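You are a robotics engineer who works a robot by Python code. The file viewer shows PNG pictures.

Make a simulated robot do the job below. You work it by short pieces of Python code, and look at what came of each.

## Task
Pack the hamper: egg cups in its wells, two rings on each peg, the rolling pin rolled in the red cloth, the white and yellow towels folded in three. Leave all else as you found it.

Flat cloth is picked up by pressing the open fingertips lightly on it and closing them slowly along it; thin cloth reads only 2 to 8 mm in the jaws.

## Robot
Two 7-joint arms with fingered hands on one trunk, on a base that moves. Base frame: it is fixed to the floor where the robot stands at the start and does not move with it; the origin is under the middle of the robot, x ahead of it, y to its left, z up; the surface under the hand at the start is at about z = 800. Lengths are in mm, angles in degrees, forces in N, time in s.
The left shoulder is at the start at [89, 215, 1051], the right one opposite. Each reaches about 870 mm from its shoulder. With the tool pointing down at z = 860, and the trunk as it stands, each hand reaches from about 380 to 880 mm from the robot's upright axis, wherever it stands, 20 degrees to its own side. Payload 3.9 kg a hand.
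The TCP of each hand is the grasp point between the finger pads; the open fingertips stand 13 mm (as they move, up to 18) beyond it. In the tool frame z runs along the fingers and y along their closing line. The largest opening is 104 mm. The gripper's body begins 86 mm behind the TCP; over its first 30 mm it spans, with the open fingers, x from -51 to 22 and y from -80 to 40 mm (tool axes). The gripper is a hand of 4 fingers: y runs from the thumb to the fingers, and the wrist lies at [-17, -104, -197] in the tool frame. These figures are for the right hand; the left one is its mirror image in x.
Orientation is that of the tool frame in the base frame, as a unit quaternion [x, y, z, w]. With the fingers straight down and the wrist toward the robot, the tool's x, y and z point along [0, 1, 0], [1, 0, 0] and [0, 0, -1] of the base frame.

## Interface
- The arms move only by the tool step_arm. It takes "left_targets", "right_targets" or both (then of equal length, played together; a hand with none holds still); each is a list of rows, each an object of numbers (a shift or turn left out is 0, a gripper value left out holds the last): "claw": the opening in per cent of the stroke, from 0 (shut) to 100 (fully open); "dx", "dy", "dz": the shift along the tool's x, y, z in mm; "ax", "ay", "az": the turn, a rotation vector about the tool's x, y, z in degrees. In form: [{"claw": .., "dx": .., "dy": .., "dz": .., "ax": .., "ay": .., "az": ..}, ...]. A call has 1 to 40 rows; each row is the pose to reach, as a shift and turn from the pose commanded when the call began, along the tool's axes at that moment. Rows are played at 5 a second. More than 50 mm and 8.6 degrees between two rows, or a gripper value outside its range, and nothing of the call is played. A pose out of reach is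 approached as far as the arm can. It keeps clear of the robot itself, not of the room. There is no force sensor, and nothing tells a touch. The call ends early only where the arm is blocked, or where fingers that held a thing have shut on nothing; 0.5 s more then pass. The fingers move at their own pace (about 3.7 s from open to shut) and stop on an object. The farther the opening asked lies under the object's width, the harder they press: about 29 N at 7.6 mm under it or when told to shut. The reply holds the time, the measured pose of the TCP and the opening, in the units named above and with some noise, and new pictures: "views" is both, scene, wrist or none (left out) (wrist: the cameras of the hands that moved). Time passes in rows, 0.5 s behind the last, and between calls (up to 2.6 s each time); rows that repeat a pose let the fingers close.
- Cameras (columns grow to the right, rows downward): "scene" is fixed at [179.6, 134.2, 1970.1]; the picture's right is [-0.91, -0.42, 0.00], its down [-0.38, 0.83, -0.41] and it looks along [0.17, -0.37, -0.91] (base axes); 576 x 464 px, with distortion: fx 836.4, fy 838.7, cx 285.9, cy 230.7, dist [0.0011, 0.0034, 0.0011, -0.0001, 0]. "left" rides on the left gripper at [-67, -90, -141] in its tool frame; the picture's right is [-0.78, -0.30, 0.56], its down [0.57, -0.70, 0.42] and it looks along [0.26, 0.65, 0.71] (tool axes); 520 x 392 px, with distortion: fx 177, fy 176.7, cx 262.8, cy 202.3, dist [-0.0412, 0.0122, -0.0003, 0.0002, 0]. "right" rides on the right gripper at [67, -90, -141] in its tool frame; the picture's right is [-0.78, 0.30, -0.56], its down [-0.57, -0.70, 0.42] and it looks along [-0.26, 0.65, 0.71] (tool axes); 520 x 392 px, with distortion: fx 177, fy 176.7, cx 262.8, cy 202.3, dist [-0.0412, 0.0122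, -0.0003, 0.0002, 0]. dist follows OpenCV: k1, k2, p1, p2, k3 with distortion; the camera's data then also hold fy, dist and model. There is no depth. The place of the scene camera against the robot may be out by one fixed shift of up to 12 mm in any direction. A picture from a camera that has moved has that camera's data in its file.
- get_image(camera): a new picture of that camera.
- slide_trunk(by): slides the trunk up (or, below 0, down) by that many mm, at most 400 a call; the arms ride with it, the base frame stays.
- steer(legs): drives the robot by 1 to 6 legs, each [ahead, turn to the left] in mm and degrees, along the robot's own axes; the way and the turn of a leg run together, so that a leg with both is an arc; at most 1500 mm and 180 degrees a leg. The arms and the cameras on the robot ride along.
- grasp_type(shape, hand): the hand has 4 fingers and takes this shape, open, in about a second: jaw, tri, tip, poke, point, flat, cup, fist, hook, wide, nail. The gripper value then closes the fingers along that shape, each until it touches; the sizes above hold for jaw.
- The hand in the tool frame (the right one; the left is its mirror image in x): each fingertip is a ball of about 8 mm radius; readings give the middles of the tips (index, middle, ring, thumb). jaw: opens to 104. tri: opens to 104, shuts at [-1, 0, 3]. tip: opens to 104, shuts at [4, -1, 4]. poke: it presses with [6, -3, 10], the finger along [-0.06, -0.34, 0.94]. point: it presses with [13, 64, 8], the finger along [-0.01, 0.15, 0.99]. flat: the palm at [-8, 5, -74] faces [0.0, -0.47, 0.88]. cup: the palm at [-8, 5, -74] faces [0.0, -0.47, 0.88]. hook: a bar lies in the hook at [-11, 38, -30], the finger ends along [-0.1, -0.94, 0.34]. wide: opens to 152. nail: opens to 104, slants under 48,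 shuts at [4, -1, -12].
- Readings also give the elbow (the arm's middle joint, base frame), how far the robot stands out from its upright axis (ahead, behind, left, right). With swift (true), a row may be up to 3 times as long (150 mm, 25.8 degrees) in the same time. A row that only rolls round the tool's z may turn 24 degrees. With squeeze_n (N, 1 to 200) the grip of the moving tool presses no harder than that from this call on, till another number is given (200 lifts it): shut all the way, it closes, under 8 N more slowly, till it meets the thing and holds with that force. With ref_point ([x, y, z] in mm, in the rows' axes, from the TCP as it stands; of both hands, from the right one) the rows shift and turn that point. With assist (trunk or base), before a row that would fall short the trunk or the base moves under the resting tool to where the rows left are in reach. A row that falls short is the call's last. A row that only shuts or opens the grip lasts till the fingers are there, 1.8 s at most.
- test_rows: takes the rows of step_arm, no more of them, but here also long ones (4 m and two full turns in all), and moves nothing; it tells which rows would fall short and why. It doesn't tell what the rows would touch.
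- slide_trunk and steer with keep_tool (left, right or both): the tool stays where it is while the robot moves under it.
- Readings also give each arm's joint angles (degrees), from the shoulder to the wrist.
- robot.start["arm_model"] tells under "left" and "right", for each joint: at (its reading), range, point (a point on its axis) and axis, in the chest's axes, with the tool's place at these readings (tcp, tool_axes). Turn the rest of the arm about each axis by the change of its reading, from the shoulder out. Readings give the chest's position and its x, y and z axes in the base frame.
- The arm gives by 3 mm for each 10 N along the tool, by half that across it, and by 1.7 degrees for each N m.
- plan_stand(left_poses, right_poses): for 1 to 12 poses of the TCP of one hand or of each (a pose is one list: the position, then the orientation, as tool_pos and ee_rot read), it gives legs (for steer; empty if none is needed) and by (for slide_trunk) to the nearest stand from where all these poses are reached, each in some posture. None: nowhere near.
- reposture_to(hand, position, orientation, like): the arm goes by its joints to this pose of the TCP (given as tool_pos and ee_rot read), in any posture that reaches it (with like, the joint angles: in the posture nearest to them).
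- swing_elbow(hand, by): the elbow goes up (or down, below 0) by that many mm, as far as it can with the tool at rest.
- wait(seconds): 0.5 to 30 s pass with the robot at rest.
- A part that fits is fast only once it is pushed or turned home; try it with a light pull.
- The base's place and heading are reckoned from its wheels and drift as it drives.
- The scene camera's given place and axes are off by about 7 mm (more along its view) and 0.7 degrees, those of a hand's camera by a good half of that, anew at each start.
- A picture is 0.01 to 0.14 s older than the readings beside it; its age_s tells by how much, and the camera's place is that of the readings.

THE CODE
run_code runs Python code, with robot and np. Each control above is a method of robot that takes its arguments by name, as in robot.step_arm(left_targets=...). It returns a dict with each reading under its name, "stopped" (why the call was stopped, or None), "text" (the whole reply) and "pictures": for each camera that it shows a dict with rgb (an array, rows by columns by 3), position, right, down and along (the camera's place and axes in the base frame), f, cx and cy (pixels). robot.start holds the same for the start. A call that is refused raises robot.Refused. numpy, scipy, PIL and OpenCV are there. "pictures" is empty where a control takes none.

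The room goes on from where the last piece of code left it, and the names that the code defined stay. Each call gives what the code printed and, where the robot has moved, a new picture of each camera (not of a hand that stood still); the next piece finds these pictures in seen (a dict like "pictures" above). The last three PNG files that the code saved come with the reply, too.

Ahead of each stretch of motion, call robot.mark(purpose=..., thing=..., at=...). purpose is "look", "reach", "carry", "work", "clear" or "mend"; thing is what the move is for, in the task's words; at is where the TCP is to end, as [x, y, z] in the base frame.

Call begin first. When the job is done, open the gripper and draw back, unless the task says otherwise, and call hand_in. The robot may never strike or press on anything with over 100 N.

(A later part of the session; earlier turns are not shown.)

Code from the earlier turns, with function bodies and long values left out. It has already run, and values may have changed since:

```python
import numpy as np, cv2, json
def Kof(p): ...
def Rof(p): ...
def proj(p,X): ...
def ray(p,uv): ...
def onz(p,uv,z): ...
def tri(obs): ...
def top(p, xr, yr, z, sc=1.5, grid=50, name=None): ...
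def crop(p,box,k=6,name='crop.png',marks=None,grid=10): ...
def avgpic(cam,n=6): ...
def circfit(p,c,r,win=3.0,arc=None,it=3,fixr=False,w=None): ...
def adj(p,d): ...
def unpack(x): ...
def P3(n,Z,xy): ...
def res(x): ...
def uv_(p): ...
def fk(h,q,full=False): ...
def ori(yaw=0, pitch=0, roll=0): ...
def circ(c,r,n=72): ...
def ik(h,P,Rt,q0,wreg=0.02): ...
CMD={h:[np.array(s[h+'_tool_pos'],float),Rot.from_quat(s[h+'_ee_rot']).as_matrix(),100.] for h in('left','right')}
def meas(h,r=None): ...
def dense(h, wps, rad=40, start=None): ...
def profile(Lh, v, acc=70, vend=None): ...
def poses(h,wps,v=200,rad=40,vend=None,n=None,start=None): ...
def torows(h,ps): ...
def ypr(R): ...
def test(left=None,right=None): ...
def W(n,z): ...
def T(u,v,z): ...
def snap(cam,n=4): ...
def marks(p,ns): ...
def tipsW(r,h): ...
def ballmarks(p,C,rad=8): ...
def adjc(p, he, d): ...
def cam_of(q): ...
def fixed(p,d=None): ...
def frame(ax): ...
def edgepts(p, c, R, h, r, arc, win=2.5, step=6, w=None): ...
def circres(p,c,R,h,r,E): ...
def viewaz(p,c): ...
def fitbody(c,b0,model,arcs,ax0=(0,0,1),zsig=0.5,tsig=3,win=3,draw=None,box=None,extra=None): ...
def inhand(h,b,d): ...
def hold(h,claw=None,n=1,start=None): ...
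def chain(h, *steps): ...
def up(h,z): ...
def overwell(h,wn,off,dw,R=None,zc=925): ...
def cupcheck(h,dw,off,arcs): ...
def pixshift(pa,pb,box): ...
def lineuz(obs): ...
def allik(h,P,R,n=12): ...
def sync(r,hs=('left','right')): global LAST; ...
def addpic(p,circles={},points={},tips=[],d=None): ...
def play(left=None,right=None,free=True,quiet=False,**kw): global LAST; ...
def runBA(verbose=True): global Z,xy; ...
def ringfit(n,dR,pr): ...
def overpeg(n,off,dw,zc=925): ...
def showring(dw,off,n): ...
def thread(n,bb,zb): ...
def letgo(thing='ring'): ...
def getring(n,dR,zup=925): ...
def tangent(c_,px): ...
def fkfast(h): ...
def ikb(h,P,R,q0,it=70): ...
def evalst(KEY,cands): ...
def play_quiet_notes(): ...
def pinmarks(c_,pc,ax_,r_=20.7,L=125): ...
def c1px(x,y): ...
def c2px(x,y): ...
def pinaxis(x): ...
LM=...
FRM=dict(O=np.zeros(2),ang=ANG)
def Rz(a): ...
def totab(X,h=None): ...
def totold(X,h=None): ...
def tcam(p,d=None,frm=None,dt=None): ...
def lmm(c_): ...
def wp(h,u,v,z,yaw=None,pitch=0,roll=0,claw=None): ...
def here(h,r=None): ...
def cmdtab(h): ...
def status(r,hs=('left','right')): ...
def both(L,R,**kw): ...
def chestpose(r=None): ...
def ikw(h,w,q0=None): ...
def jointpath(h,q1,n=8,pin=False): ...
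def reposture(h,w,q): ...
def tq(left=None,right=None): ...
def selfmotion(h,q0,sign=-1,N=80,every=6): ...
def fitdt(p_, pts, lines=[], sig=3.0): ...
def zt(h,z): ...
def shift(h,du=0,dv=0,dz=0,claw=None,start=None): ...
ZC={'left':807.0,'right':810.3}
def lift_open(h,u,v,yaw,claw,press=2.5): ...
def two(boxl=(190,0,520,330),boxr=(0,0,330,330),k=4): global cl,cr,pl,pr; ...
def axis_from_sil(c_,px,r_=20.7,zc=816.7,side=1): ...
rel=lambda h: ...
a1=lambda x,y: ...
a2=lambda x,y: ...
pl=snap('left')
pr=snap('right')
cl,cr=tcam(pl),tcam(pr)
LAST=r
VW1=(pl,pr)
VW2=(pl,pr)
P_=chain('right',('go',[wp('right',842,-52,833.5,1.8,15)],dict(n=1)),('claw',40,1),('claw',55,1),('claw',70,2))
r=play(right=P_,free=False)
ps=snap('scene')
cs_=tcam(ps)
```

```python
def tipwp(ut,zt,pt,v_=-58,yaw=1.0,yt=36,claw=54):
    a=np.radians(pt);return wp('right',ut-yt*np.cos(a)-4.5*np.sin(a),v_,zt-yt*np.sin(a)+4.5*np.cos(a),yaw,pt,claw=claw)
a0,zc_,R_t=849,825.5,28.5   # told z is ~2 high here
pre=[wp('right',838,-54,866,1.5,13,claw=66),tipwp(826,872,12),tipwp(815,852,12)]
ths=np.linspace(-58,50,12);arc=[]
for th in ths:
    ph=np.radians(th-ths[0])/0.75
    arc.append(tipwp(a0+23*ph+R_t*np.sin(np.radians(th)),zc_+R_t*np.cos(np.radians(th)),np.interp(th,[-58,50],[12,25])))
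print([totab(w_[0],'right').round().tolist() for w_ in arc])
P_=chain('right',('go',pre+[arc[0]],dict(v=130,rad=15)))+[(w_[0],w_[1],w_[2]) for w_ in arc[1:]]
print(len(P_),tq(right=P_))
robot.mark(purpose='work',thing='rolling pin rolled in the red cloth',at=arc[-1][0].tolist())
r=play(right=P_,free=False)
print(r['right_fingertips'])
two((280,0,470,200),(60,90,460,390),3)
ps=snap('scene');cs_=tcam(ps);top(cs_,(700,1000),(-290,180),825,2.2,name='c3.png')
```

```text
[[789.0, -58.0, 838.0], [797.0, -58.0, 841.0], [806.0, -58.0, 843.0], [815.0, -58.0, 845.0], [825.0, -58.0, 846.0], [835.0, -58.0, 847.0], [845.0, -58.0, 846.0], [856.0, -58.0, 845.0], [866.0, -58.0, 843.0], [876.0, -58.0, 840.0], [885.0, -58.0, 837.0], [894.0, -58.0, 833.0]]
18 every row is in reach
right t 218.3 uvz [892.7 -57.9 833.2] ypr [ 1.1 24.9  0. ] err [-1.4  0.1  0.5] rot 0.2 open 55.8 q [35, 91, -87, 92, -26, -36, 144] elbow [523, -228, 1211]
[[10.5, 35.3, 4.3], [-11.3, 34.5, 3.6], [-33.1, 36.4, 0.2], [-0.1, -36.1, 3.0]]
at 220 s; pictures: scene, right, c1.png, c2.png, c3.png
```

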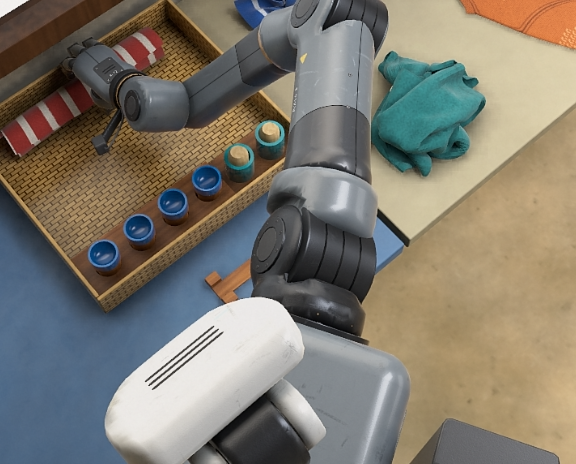

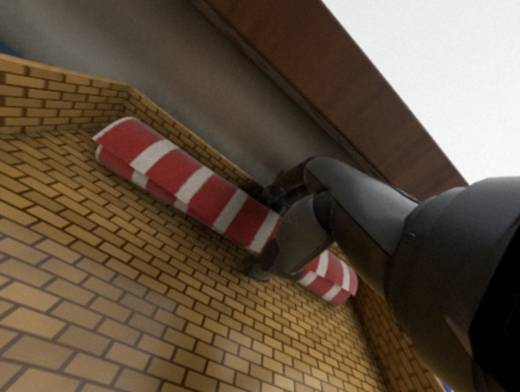

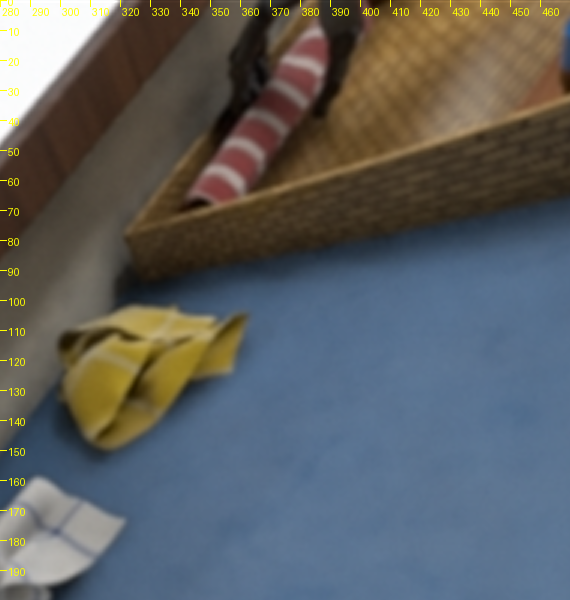

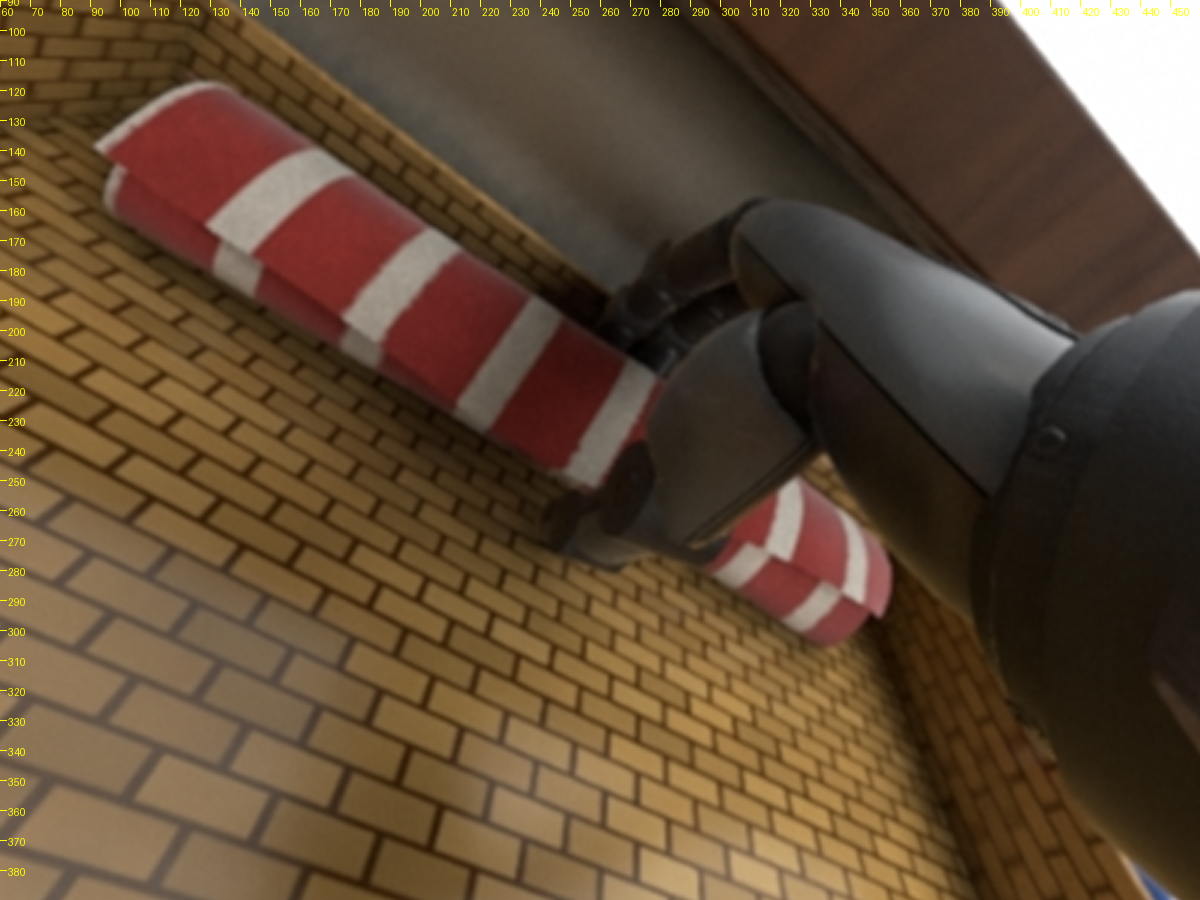

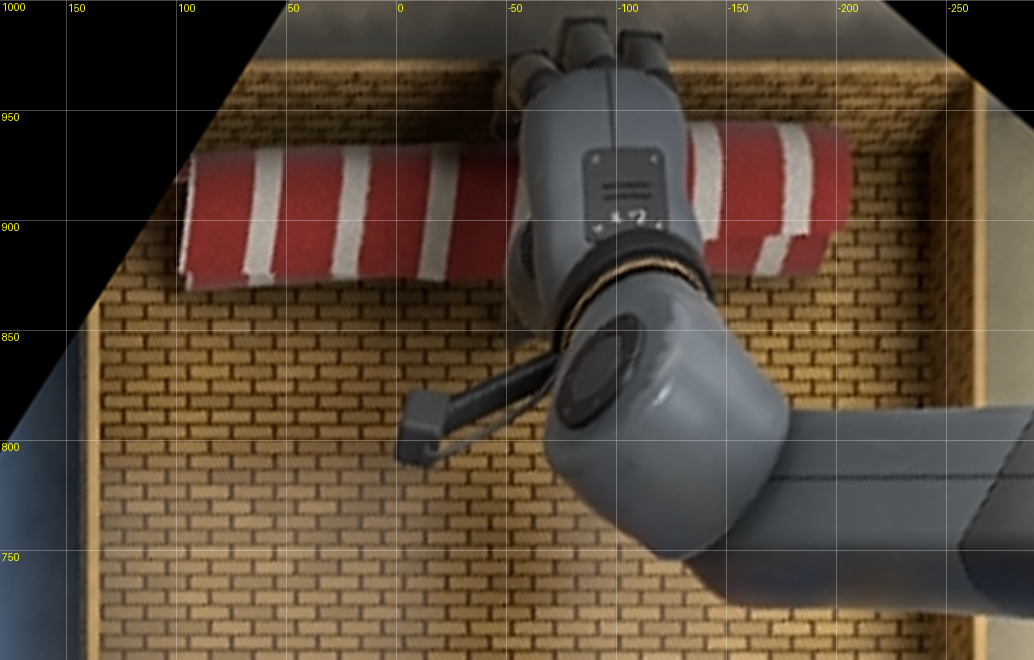

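```python
KP={'left':[(800,575,808,0,0),(800,360,808,0,0),(760,600,1100,0,10)],'right':[(800,455,810,0,0),(800,230,810,0,0),(760,320,1100,0,10)]}
KH={'left':[(780,80,1200,0,15),(870,80,1130,0,15),(770,80,1010,0,15),(875,80,920,0,20),(800,80,820,0,10),(710,80,820,0,10)],
    'right':[(780,-195,1200,0,15),(870,-195,1130,0,15),(770,-195,1010,0,15),(875,-195,920,0,20),(800,-195,820,0,10),(710,-195,820,0,10)]}
cands=[(142,134,hd,dz) for hd in (-30,-20,-10,0,10,20,30) for dz in (40,90,140,190)]
print('pick');o1=evalst(KP,cands)
print('hamper');o2=evalst(KH,cands)
print('all');o3=evalst({h:KP[h]+KH[h] for h in KP},cands)
print(totab(np.r_[LAST['robot x, y, heading'][:2],0]),LAST['robot x, y, heading'],FRM)
```

```text
pick
(142, 134, 30, 40) 178 [18 17 38] [25 32 19]
(142, 134, 20, 40) 145 [40 33 46] [ 6 33 23]
(142, 134, 30, 90) 141 [ 9 13 43] [21 33 20]
(142, 134, 20, 90) 127 [36 29 50] [ 1 35 24]
(142, 134, 30, 140) 86 [-3  9 43] [17 36 21]
(142, 134, 30, 190) 43 [-10   3  43] [11 40 21]
(142, 134, 20, 140) 21 [29 26 54] [-26  38  24]
(142, 134, 10, 40) -44 [54 48 47] [-42  35  27]
hamper
(142, 134, 0, 40) 375 [29 29 32 26 28 27] [40 47 40 67 58 30]
(142, 134, -10, 190) 375 [28 37 27 28 27 27] [53 55 54 42 43 53]
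(142, 134, -10, 140) 375 [28 36 26 32 30 29] [49 55 50 46 48 54]
(142, 134, -10, 90) 375 [27 34 27 35 35 26] [45 51 49 49 52 46]
(142, 134, 0, 90) 368 [31 30 32 23 24 27] [45 52 38 64 64 36]
(142, 134, -20, 140) 368 [25 33 23 41 38 30] [50 38 53 32 36 46]
(142, 134, -20, 190) 367 [26 34 23 37 35 32] [53 38 50 29 31 42]
(142, 134, -20, 90) 364 [23 31 25 37 34 23] [46 37 55 35 39 51]
all
(142, 134, 10, 40) 214 [54 48 47 24 11 27 12 15 21] [-42  35  27  40  48  34  61  48  24]
(142, 134, 10, 90) 155 [51 44 52 26 13 25  9 11 18] [-55  32  28  42  54  32  64  54  33]
(142, 134, 20, 90) 136 [ 36  29  50  12 -31  12 -31 -14   6] [ 1 35 24 30 49 26 57 48 23]
(142, 134, 0, 40) 102 [64 52 48 29 29 32 26 28 27] [-78  21  17  40  47  40  67  58  30]
(142, 134, 10, 140) 72 [45 39 56 27 14 22  6  8 14] [-73  27  29  46  57  32  69  62  40]
(142, 134, 0, 90) 69 [61 54 53 31 30 32 23 24 27] [-85  17  18  45  52  38  64  64  36]
(142, 134, 20, 140) 51 [ 29  26  54  13 -22  10 -43 -30   3] [-26  38  24  33  52  26  58  48  31]
(142, 134, 0, 140) -5 [56 52 55 32 30 32 20 20 23] [-100   13   17   50   56   39   59   61   45]
[142.35300788 133.71111078   0.        ] [185.2, 62.0, 5.4] {'O': array([0., 0.]), 'ang': np.float64(-24.69783524829609)}
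at 220 s; pictures: none, as the robot has not moved
```

```python
ex=[tipwp(925,857,30),tipwp(903,874,30),wp('right',822,-50,890,1,22,claw=45)]
P_=poses('right',ex,v=110,rad=10,vend=None)
R_=poses('right',ex+[wp('right',775,60,960,0,12,claw=35),wp('right',770,455,985,0,4,claw=30)],v=230,rad=25)
print([totab(p_[0],'right').round().astype(int).tolist() for p_ in R_[:8]])
L_=hold('left',n=len(R_)-7)+poses('left',[wp('left',690,655,1000,-25,6,claw=35)],n=7)
print(len(R_),tq(left=L_,right=R_))
robot.mark(purpose='reach',thing='white towel',at=totold([770,455,885],'right').tolist())
r=play(left=L_,right=R_)
r=robot.slide_trunk(by=-100);sync(r)
two((180,60,440,300),(100,90,360,330),4)
ps=snap('scene');cs_=tcam(ps);top(cs_,(700,1000),(-290,180),825,2.2,name='c3.png')
```

```text
[[892, -58, 839], [873, -58, 857], [837, -52, 881], [812, -27, 904], [797, 9, 928], [781, 45, 951], [775, 87, 962], [774, 133, 965]]
16 every row is in reach
left t 225.6 uvz [690.1 654.  999.9] ypr [-25.    6.3  -0.2] err [ 0.1 -1.  -0.1] rot 0.4 open 35.9 q [62, 45, -42, 67, 90, -63, -32] elbow [248, 617, 1157]
right t 225.6 uvz [769.6 454.9 985.1] ypr [ 0.1  3.7 -0.2] err [-0.4 -0.1  0.1] rot 0.4 open 31.6 q [78, 30, -78, 78, 44, -86, 98] elbow [601, 92, 1190]
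left t 227.3 uvz [689.8 654.4 901.6] ypr [-25.    5.9   0.2] err [0. 0. 0.] rot 0.0 open 36.7 q [62, 45, -42, 67, 90, -63, -32] elbow [249, 616, 1058]
right t 227.3 uvz [769.3 454.7 886.1] ypr [-0.   3.8 -0.1] err [0. 0. 0.] rot 0.0 open 31.6 q [79, 30, -78, 78, 44, -86, 98] elbow [601, 91, 1091]
at 227 s; pictures: scene, right, left, c1.png, c2.png, c3.png
```

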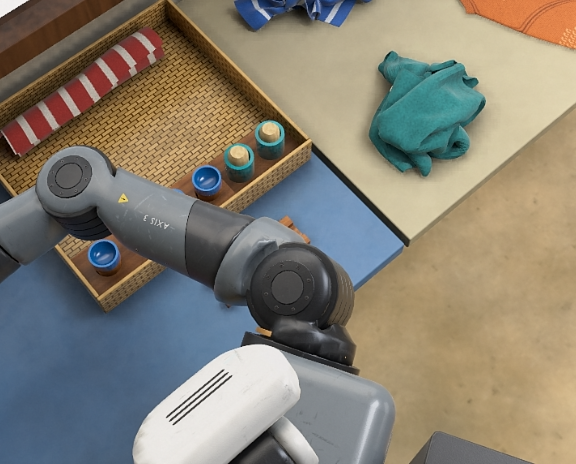

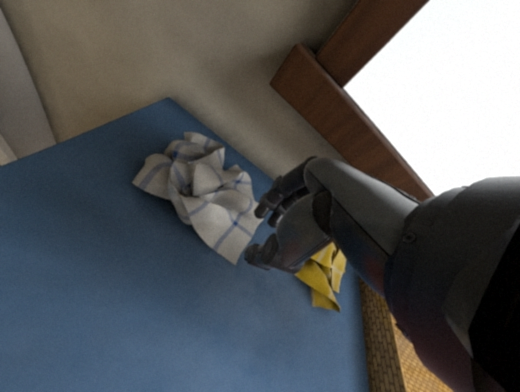

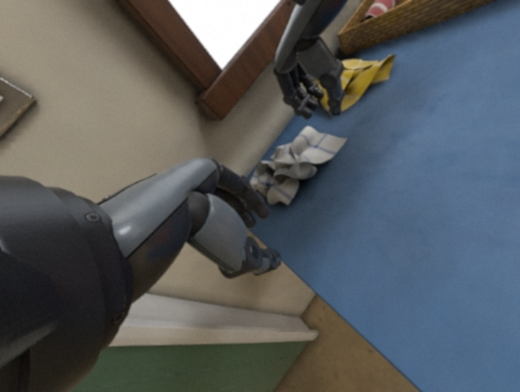

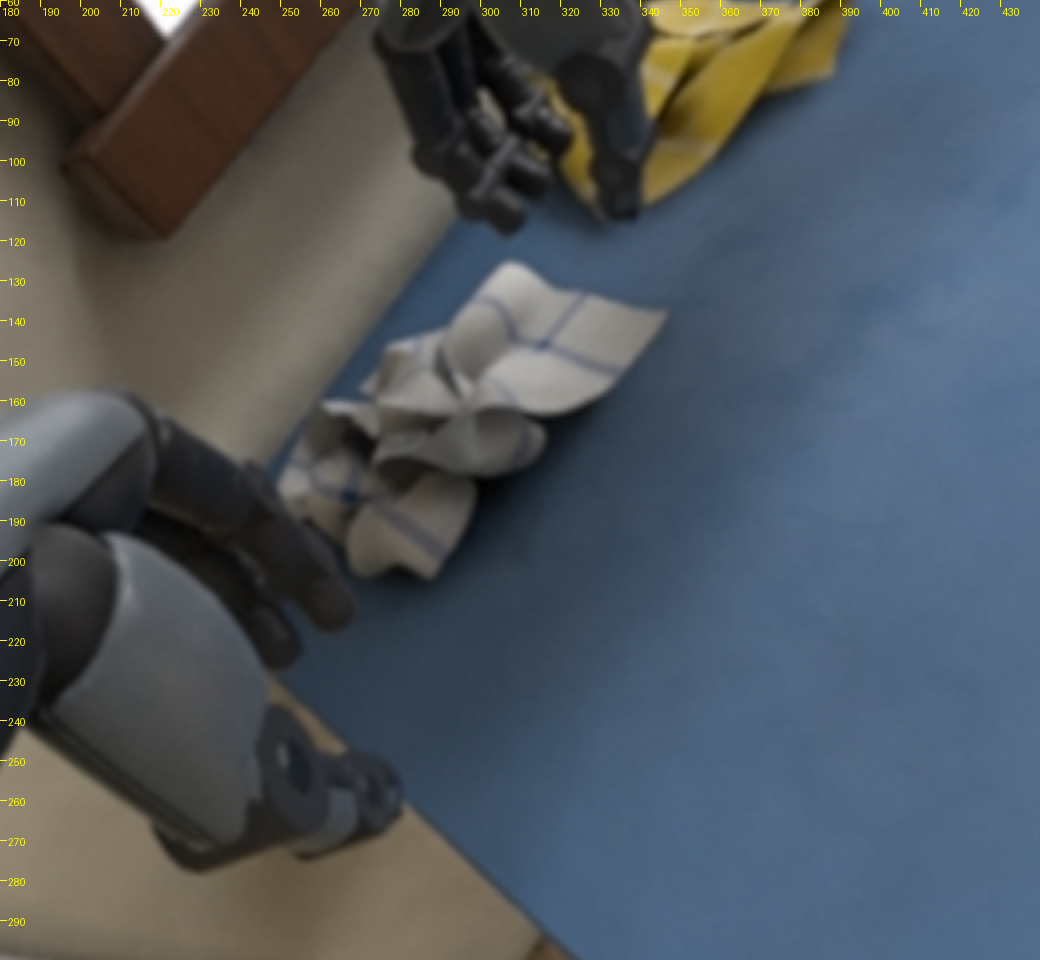

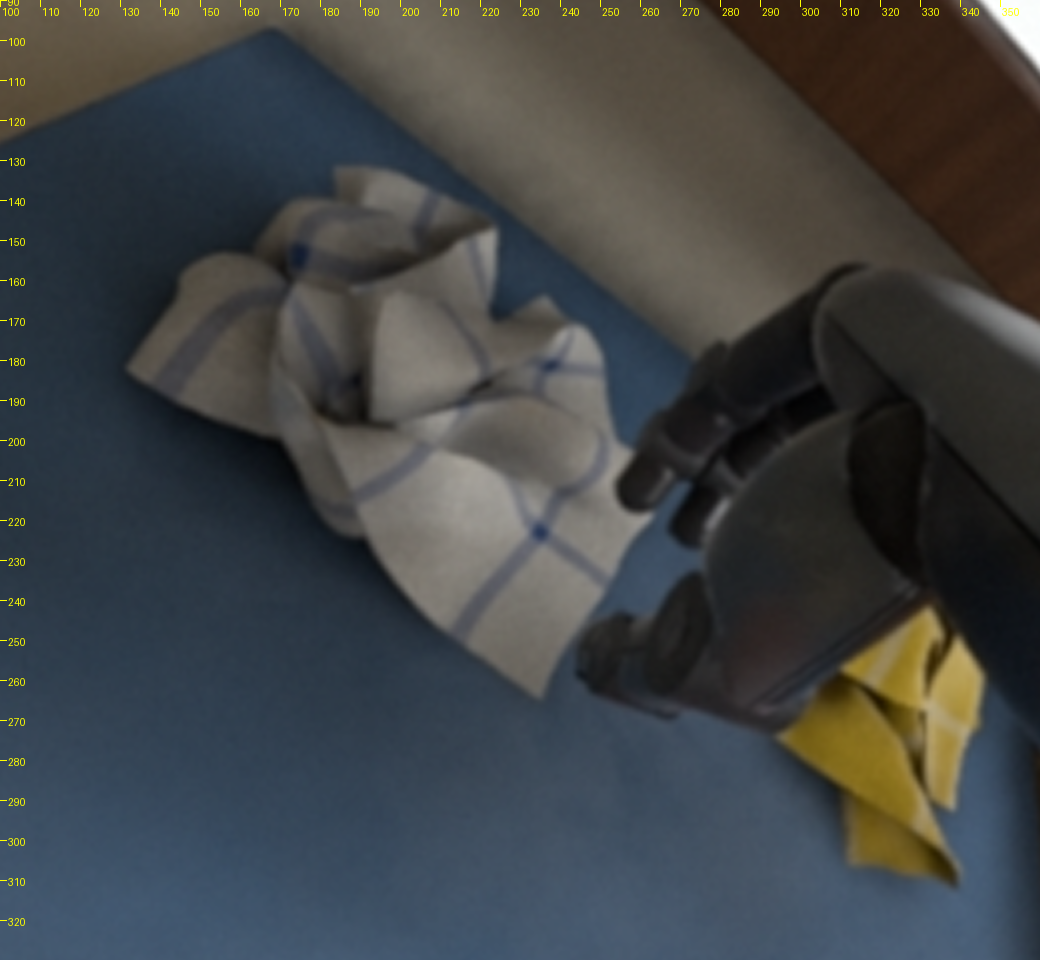

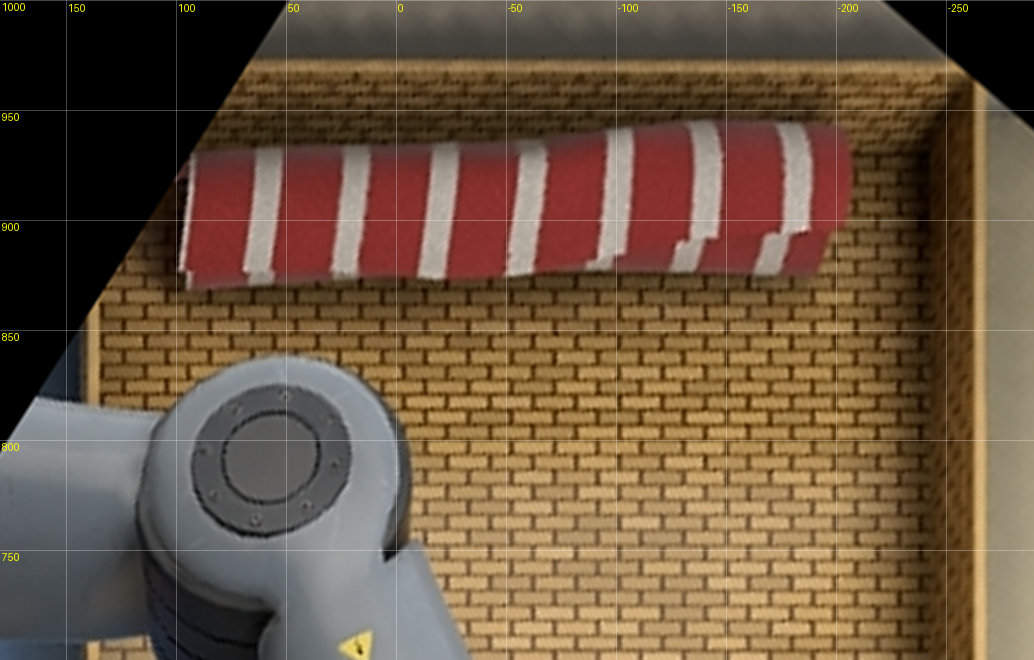

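```python
VW3=(pl,pr)
crop(pr,(120,120,270,275),8,'c1.png',grid=5)
crop(pl,(240,115,355,215),10,'c2.png',grid=5)
c1l,c1r=tcam(VW1[0]),tcam(VW1[1]);c2r=tcam(VW2[1])
def tr_(*o):
    X,e=tri(list(o));print(X.round(1),np.round(e,1));return X
tr_((cr,(235.3,264.5)),(cl,(347,137.8)),(c1r,(226,212.5)),(c1l,(321.7,173.3)))
tr_((cr,(235.3,264.5)),(c1r,(226,212.5)),(c2r,(251,188)))
tr_((cr,(235.3,264.5)),(cl,(347,137.8)))
tr_((cr,(131.3,182.3)),(cl,(287.5,204.5)),(c1r,(149.5,143.5)),(c1l,(274,226.5)))
tr_((cr,(131.3,182.3)),(c1r,(149.5,143.5)))
tr_((cr,(235,222.7)),(cl,(315.3,146)),(c1r,(226,186.5)),(c1l,(298.3,177)))
tr_((cr,(214.5,250.5)),(cl,(335.5,153)),(c1r,(209,199.5)),(c1l,(312,185.3)))
tr_((cr,(252,236)),(cl,(326.5,133)),(c1r,(240,198)),(c1l,(307.5,166.5)))
tr_((cr,(174.5,153.7)),(cl,(267.3,183.7)),(c1l,(257.7,207.7)))
tr_((cr,(224,147.3)),(c1r,(218.5,132.3)),(cl,(260.5,160.7)))
print(proj(cr,[LM['TB']]),proj(c1r,[LM['TB']]))
```

```text
[762.9 436.4 799.7] [1.7 1.9 1.8 1.5]
[763.8 437.4 801. ] [1.1 0.1 1.1]
[765.5 433.4 795.4] [1.4 1.4]
[778.6 596.5 805.9] [3.6 2.2 2.3 3.5]
[783.2 599.1 804.3] [0.5 0.5]
[818.2 462.4 799.5] [2.6 2.4 2.  1.9]
[764.8 471.3 799.2] [2.2 2.2 2.  1.1]
[814.3 428.4 800.3] [2.8 2.9 2.5 2.4]
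[837.  583.4 825.2] [3.8 3.  0.8]
[901.7 543.  833.5] [3.8 2.4 6. ]
[[165.75375713  99.08275365]] [[174.17228094  99.79597867]]
at 227 s; pictures: c1.png, c2.png
```

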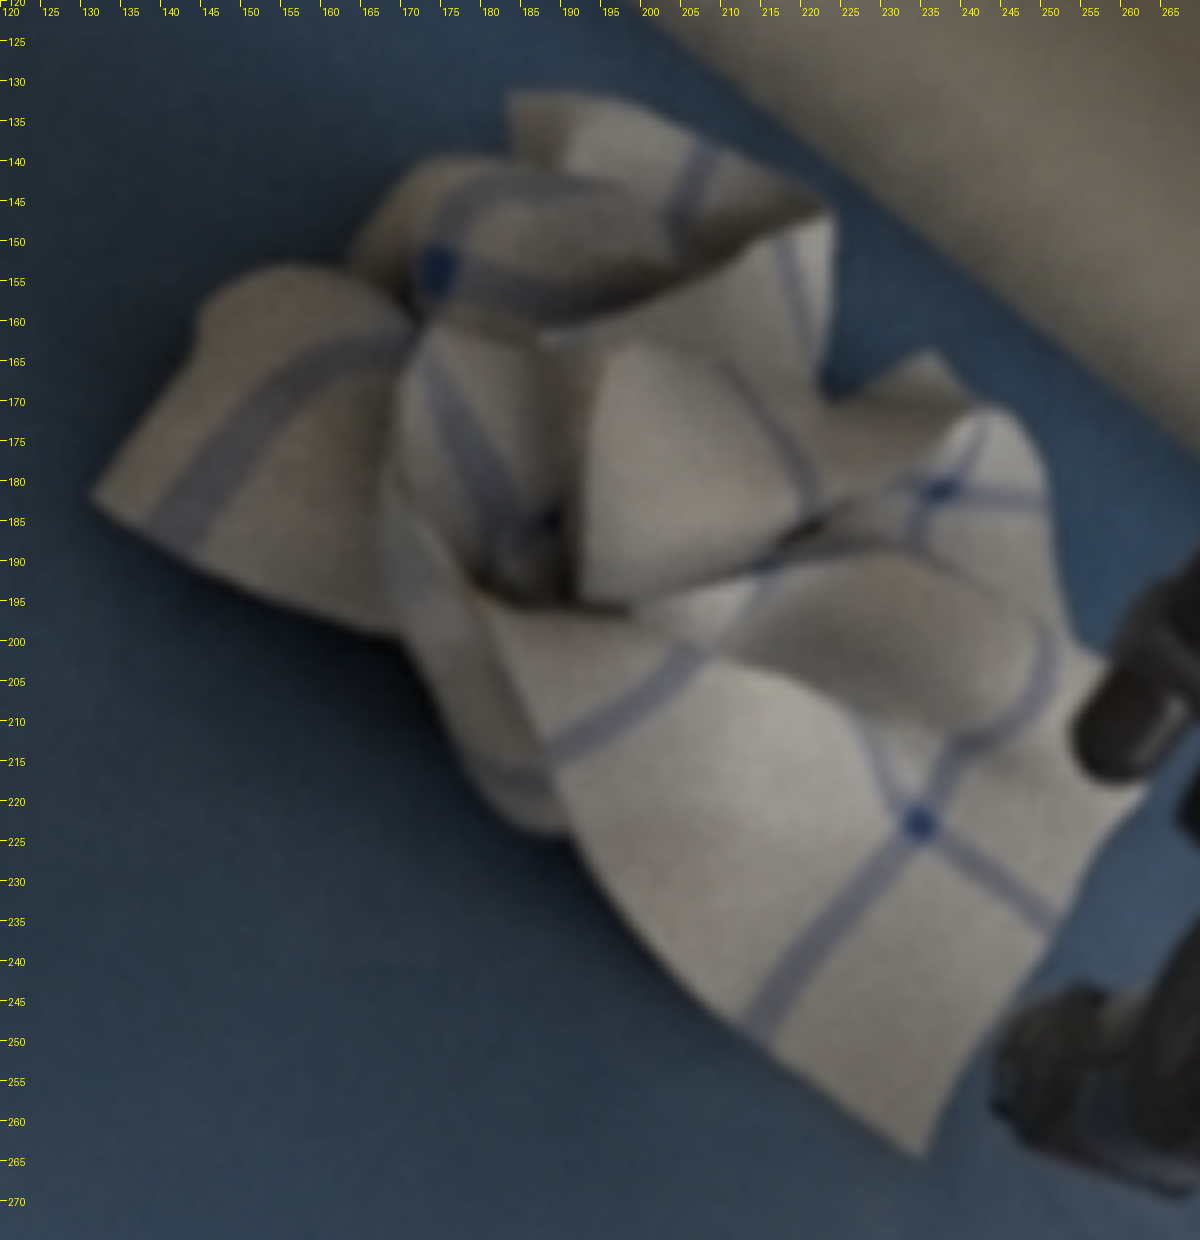

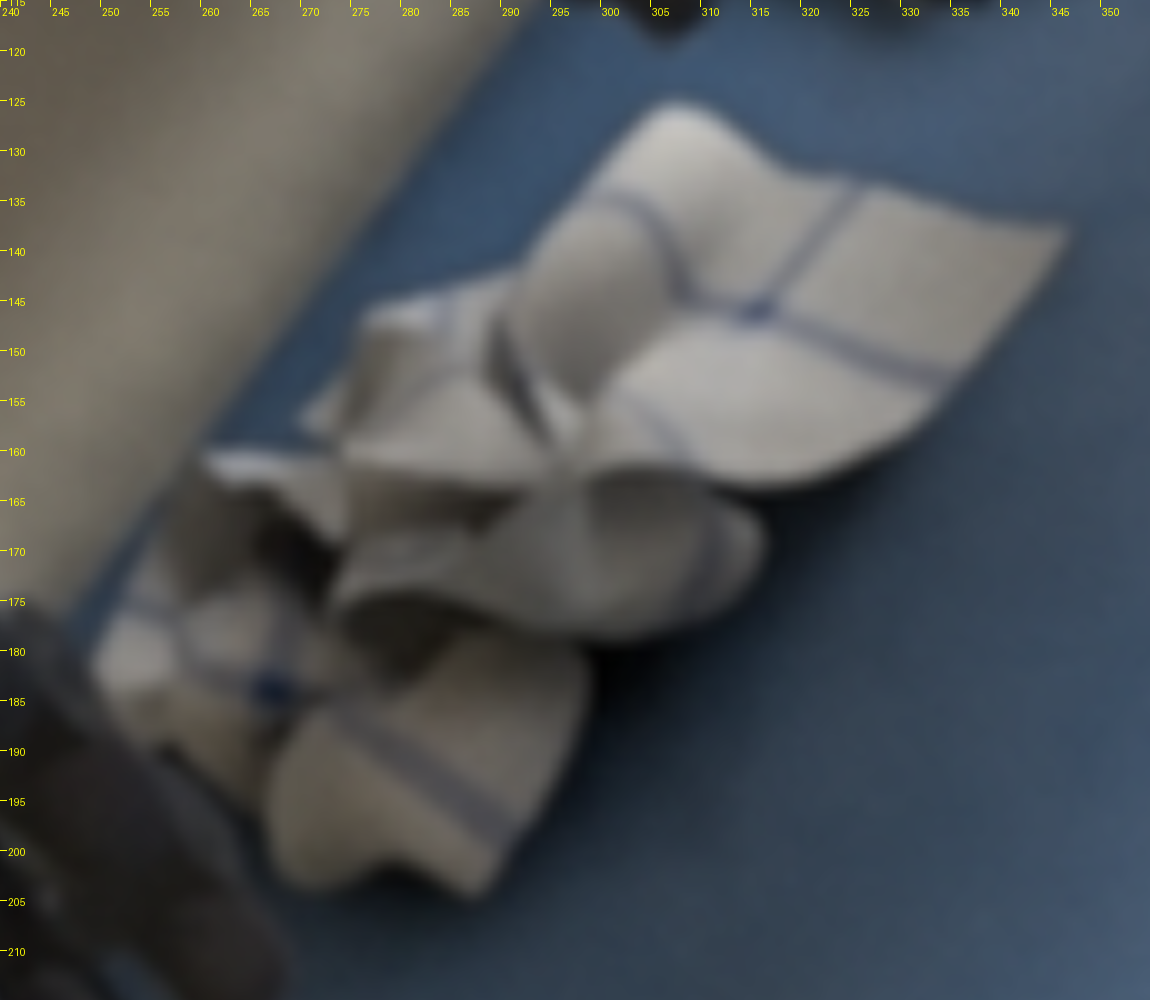

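```python
print(ZC)
robot.mark(purpose='reach',thing='white towel',at=totold([801,455,808],'right').tolist())
P_=chain('right',('go',[wp('right',798,455,840,-4,0,claw=33),wp('right',801,455,814,-4,0,claw=33)],dict(v=140,rad=15)),('go',[wp('right',801,455,808,-4,0)],dict(n=2)))
print(len(P_),tq(right=P_))
r=play(right=P_,free=False,squeeze_n=200)
two((250,90,380,220),(170,130,320,290),7)
```

```text
{'left': 807.0, 'right': 810.3}
7 every row is in reach
right t 229.0 uvz [801.8 455.8 814. ] ypr [-3.9  0.5  0.4] err [0.8 0.8 6. ] rot 0.6 open 34.3 q [75, 22, -81, 61, 45, -77, 97] elbow [584, 118, 1061]
at 229 s; pictures: scene, right, c1.png, c2.png
```

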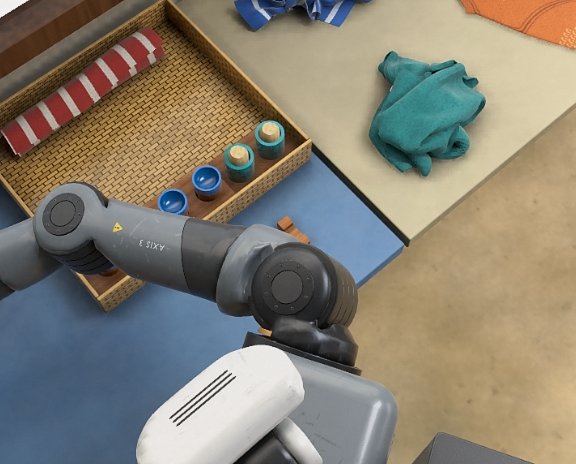

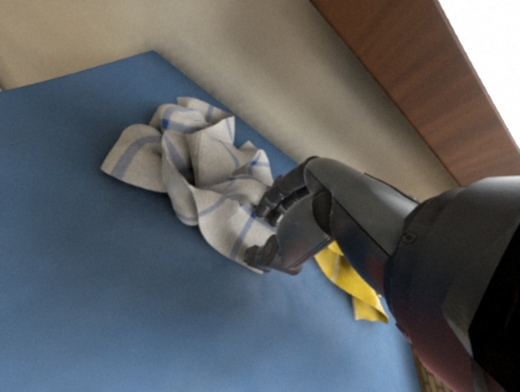

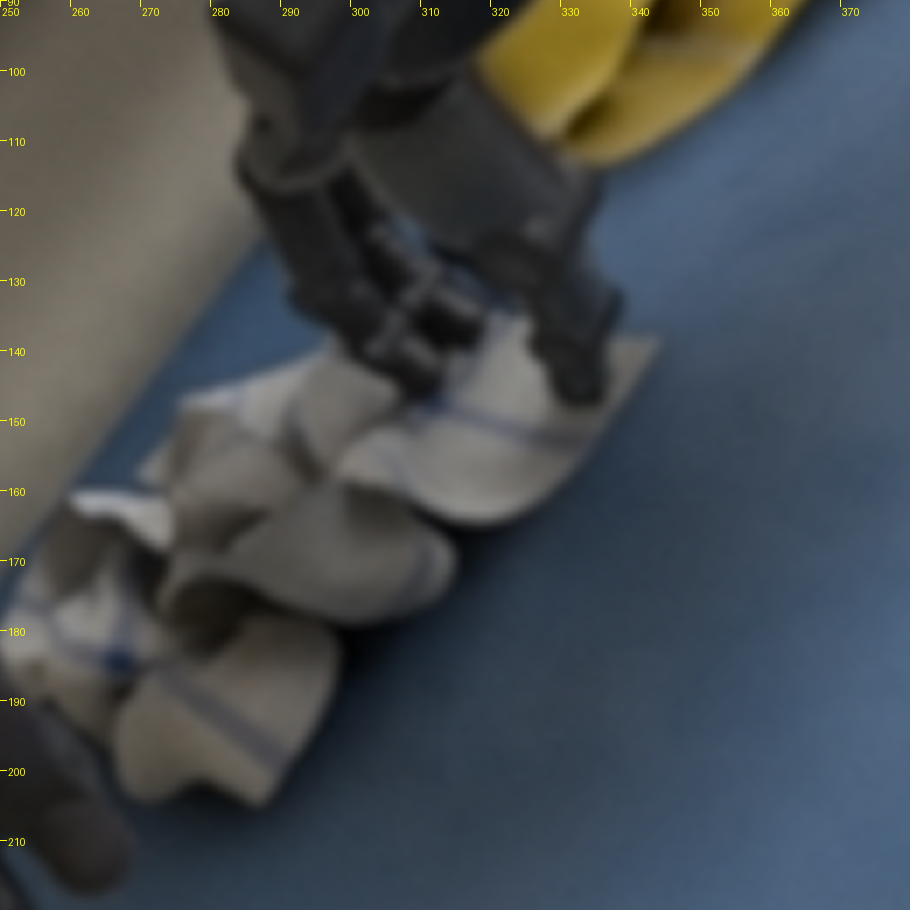

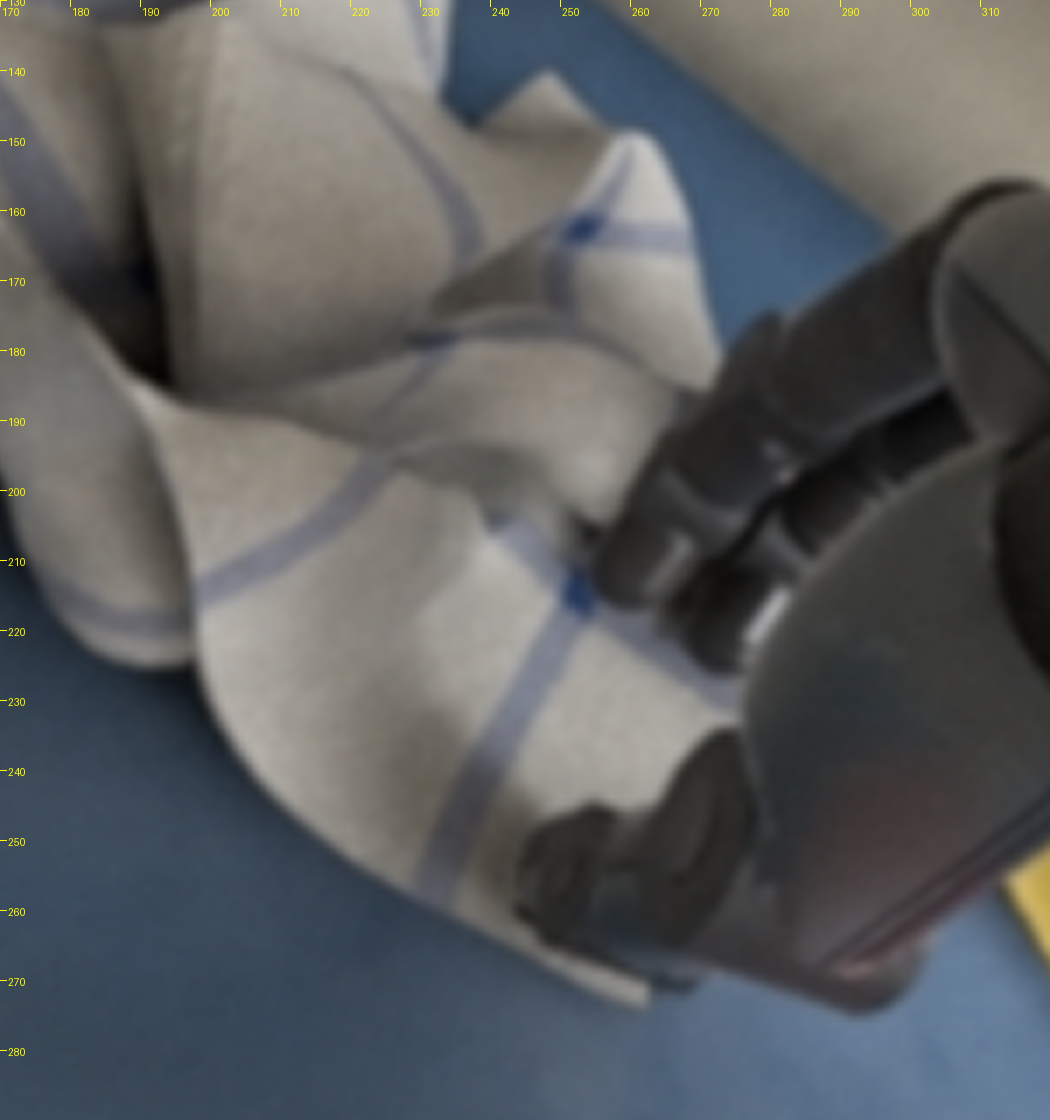

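```python
def pinch(h,c0,z0,extra=1.0,step=3):
    u_,v_,_=cmdtab(h);cs=list(np.arange(c0-step,0,-step))+[0,0,0];o=[]
    for i,c in enumerate(cs):
        z_=z0-extra*min(1,max(0,(i/len(cs)-0.35)/0.3))
        o.append((totold([u_,v_,z_],h),CMD[h][1].copy(),float(c)))
    return o
robot.mark(purpose='work',thing='white towel',at=totold([801,455,810],'right').tolist())
r=play(right=pinch('right',33,811.2),free=False)
print(r['right_fingertips'])
two((250,90,380,220),(170,130,320,290),7)
```

```text
right t 232.1 uvz [801.8 455.5 812.7] ypr [-3.9  0.5  0.2] err [0.8 0.5 2.5] rot 0.6 open 1.6 q [75, 23, -81, 61, 45, -77, 97] elbow [584, 117, 1061]
[[7.4, 6.8, 2.7], [-10.8, 6.0, 2.4], [-30.8, 4.0, 1.4], [-0.7, 0.2, -0.8]]
at 232 s; pictures: scene, right, c1.png, c2.png
```

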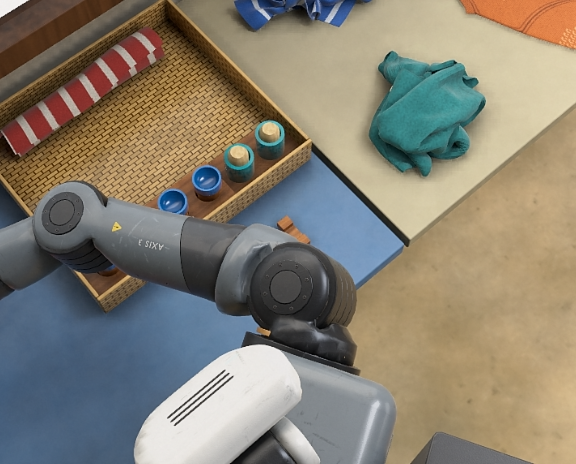

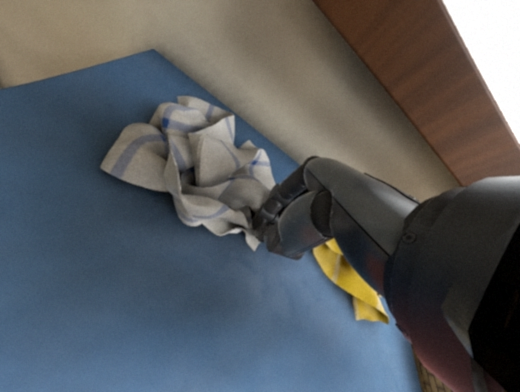

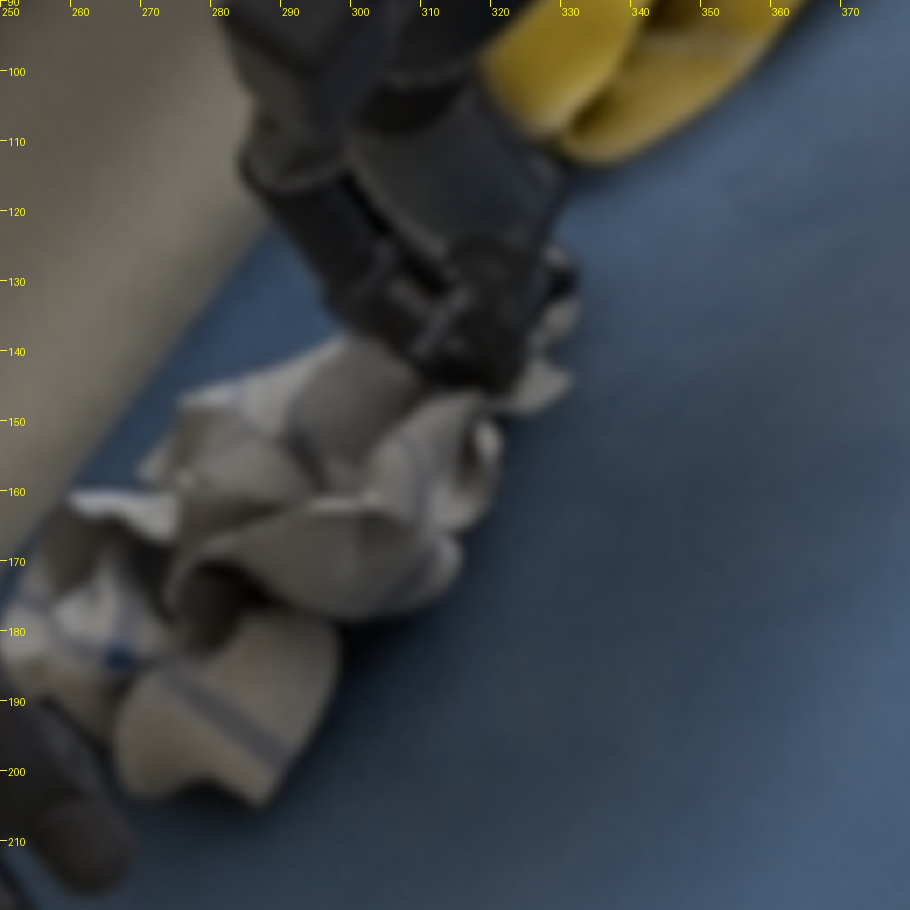

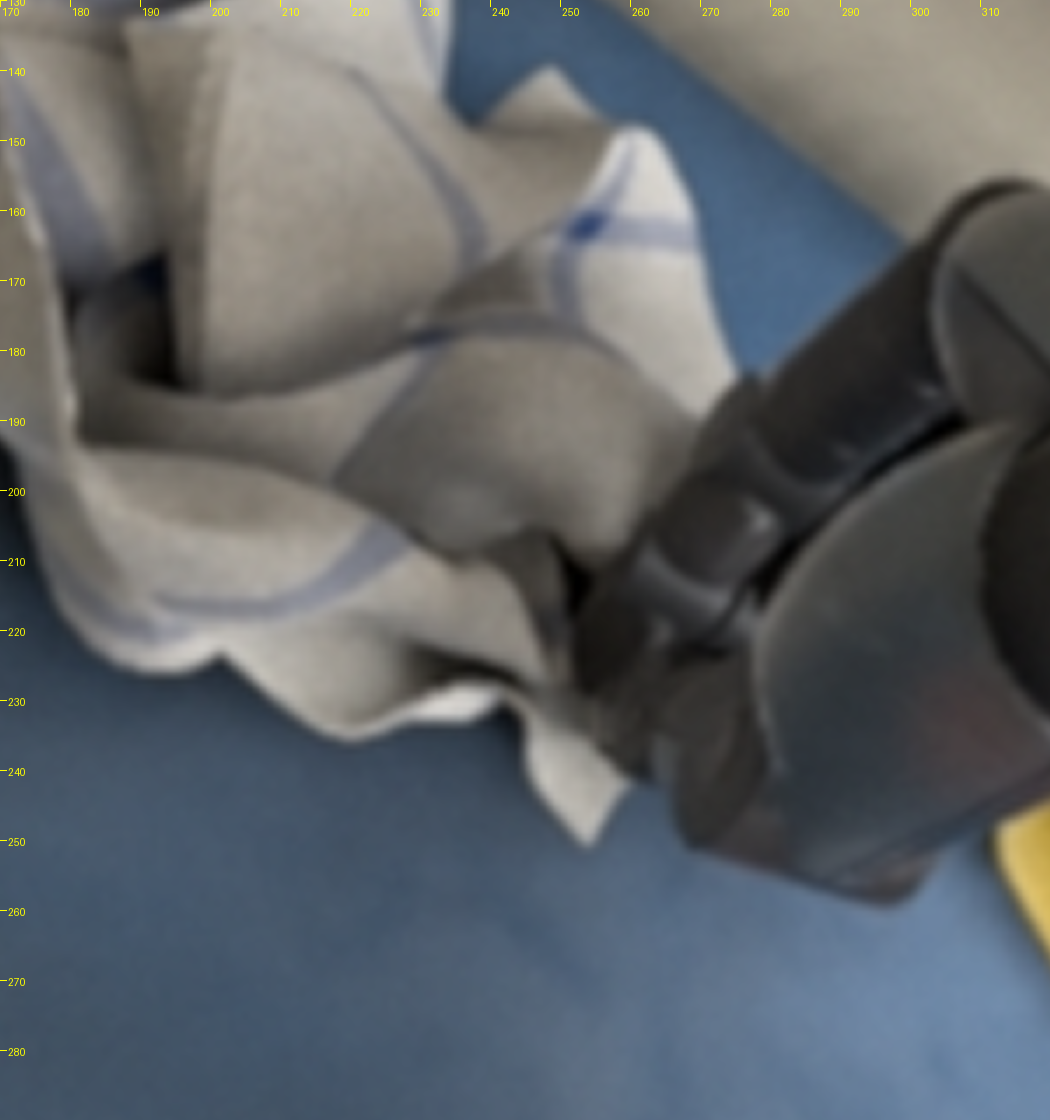

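```python
robot.mark(purpose='work',thing='white towel',at=totold([745,370,865],'right').tolist())
P_=poses('right',[wp('right',798,450,835,-4,0),wp('right',745,370,865,-2,0)],v=110,rad=20)
print(len(P_),tq(right=P_))
r=play(right=P_,free=False)
print(r['right_fingertips'])
two((240,60,420,230),(90,70,330,310),5)
```

```text
8 every row is in reach
right t 234.2 uvz [745.8 369.7 863.6] ypr [-2.1  0.4  0.3] err [ 0.8 -0.3 -1.4] rot 0.5 open 2.7 q [71, 45, -76, 100, 44, -90, 104] elbow [617, 6, 1080]
[[6.5, 6.7, 3.7], [-10.8, 6.9, 4.1], [-30.8, 4.0, 1.4], [-0.7, -8.0, 0.8]]
at 234 s; pictures: scene, right, c1.png, c2.png
```

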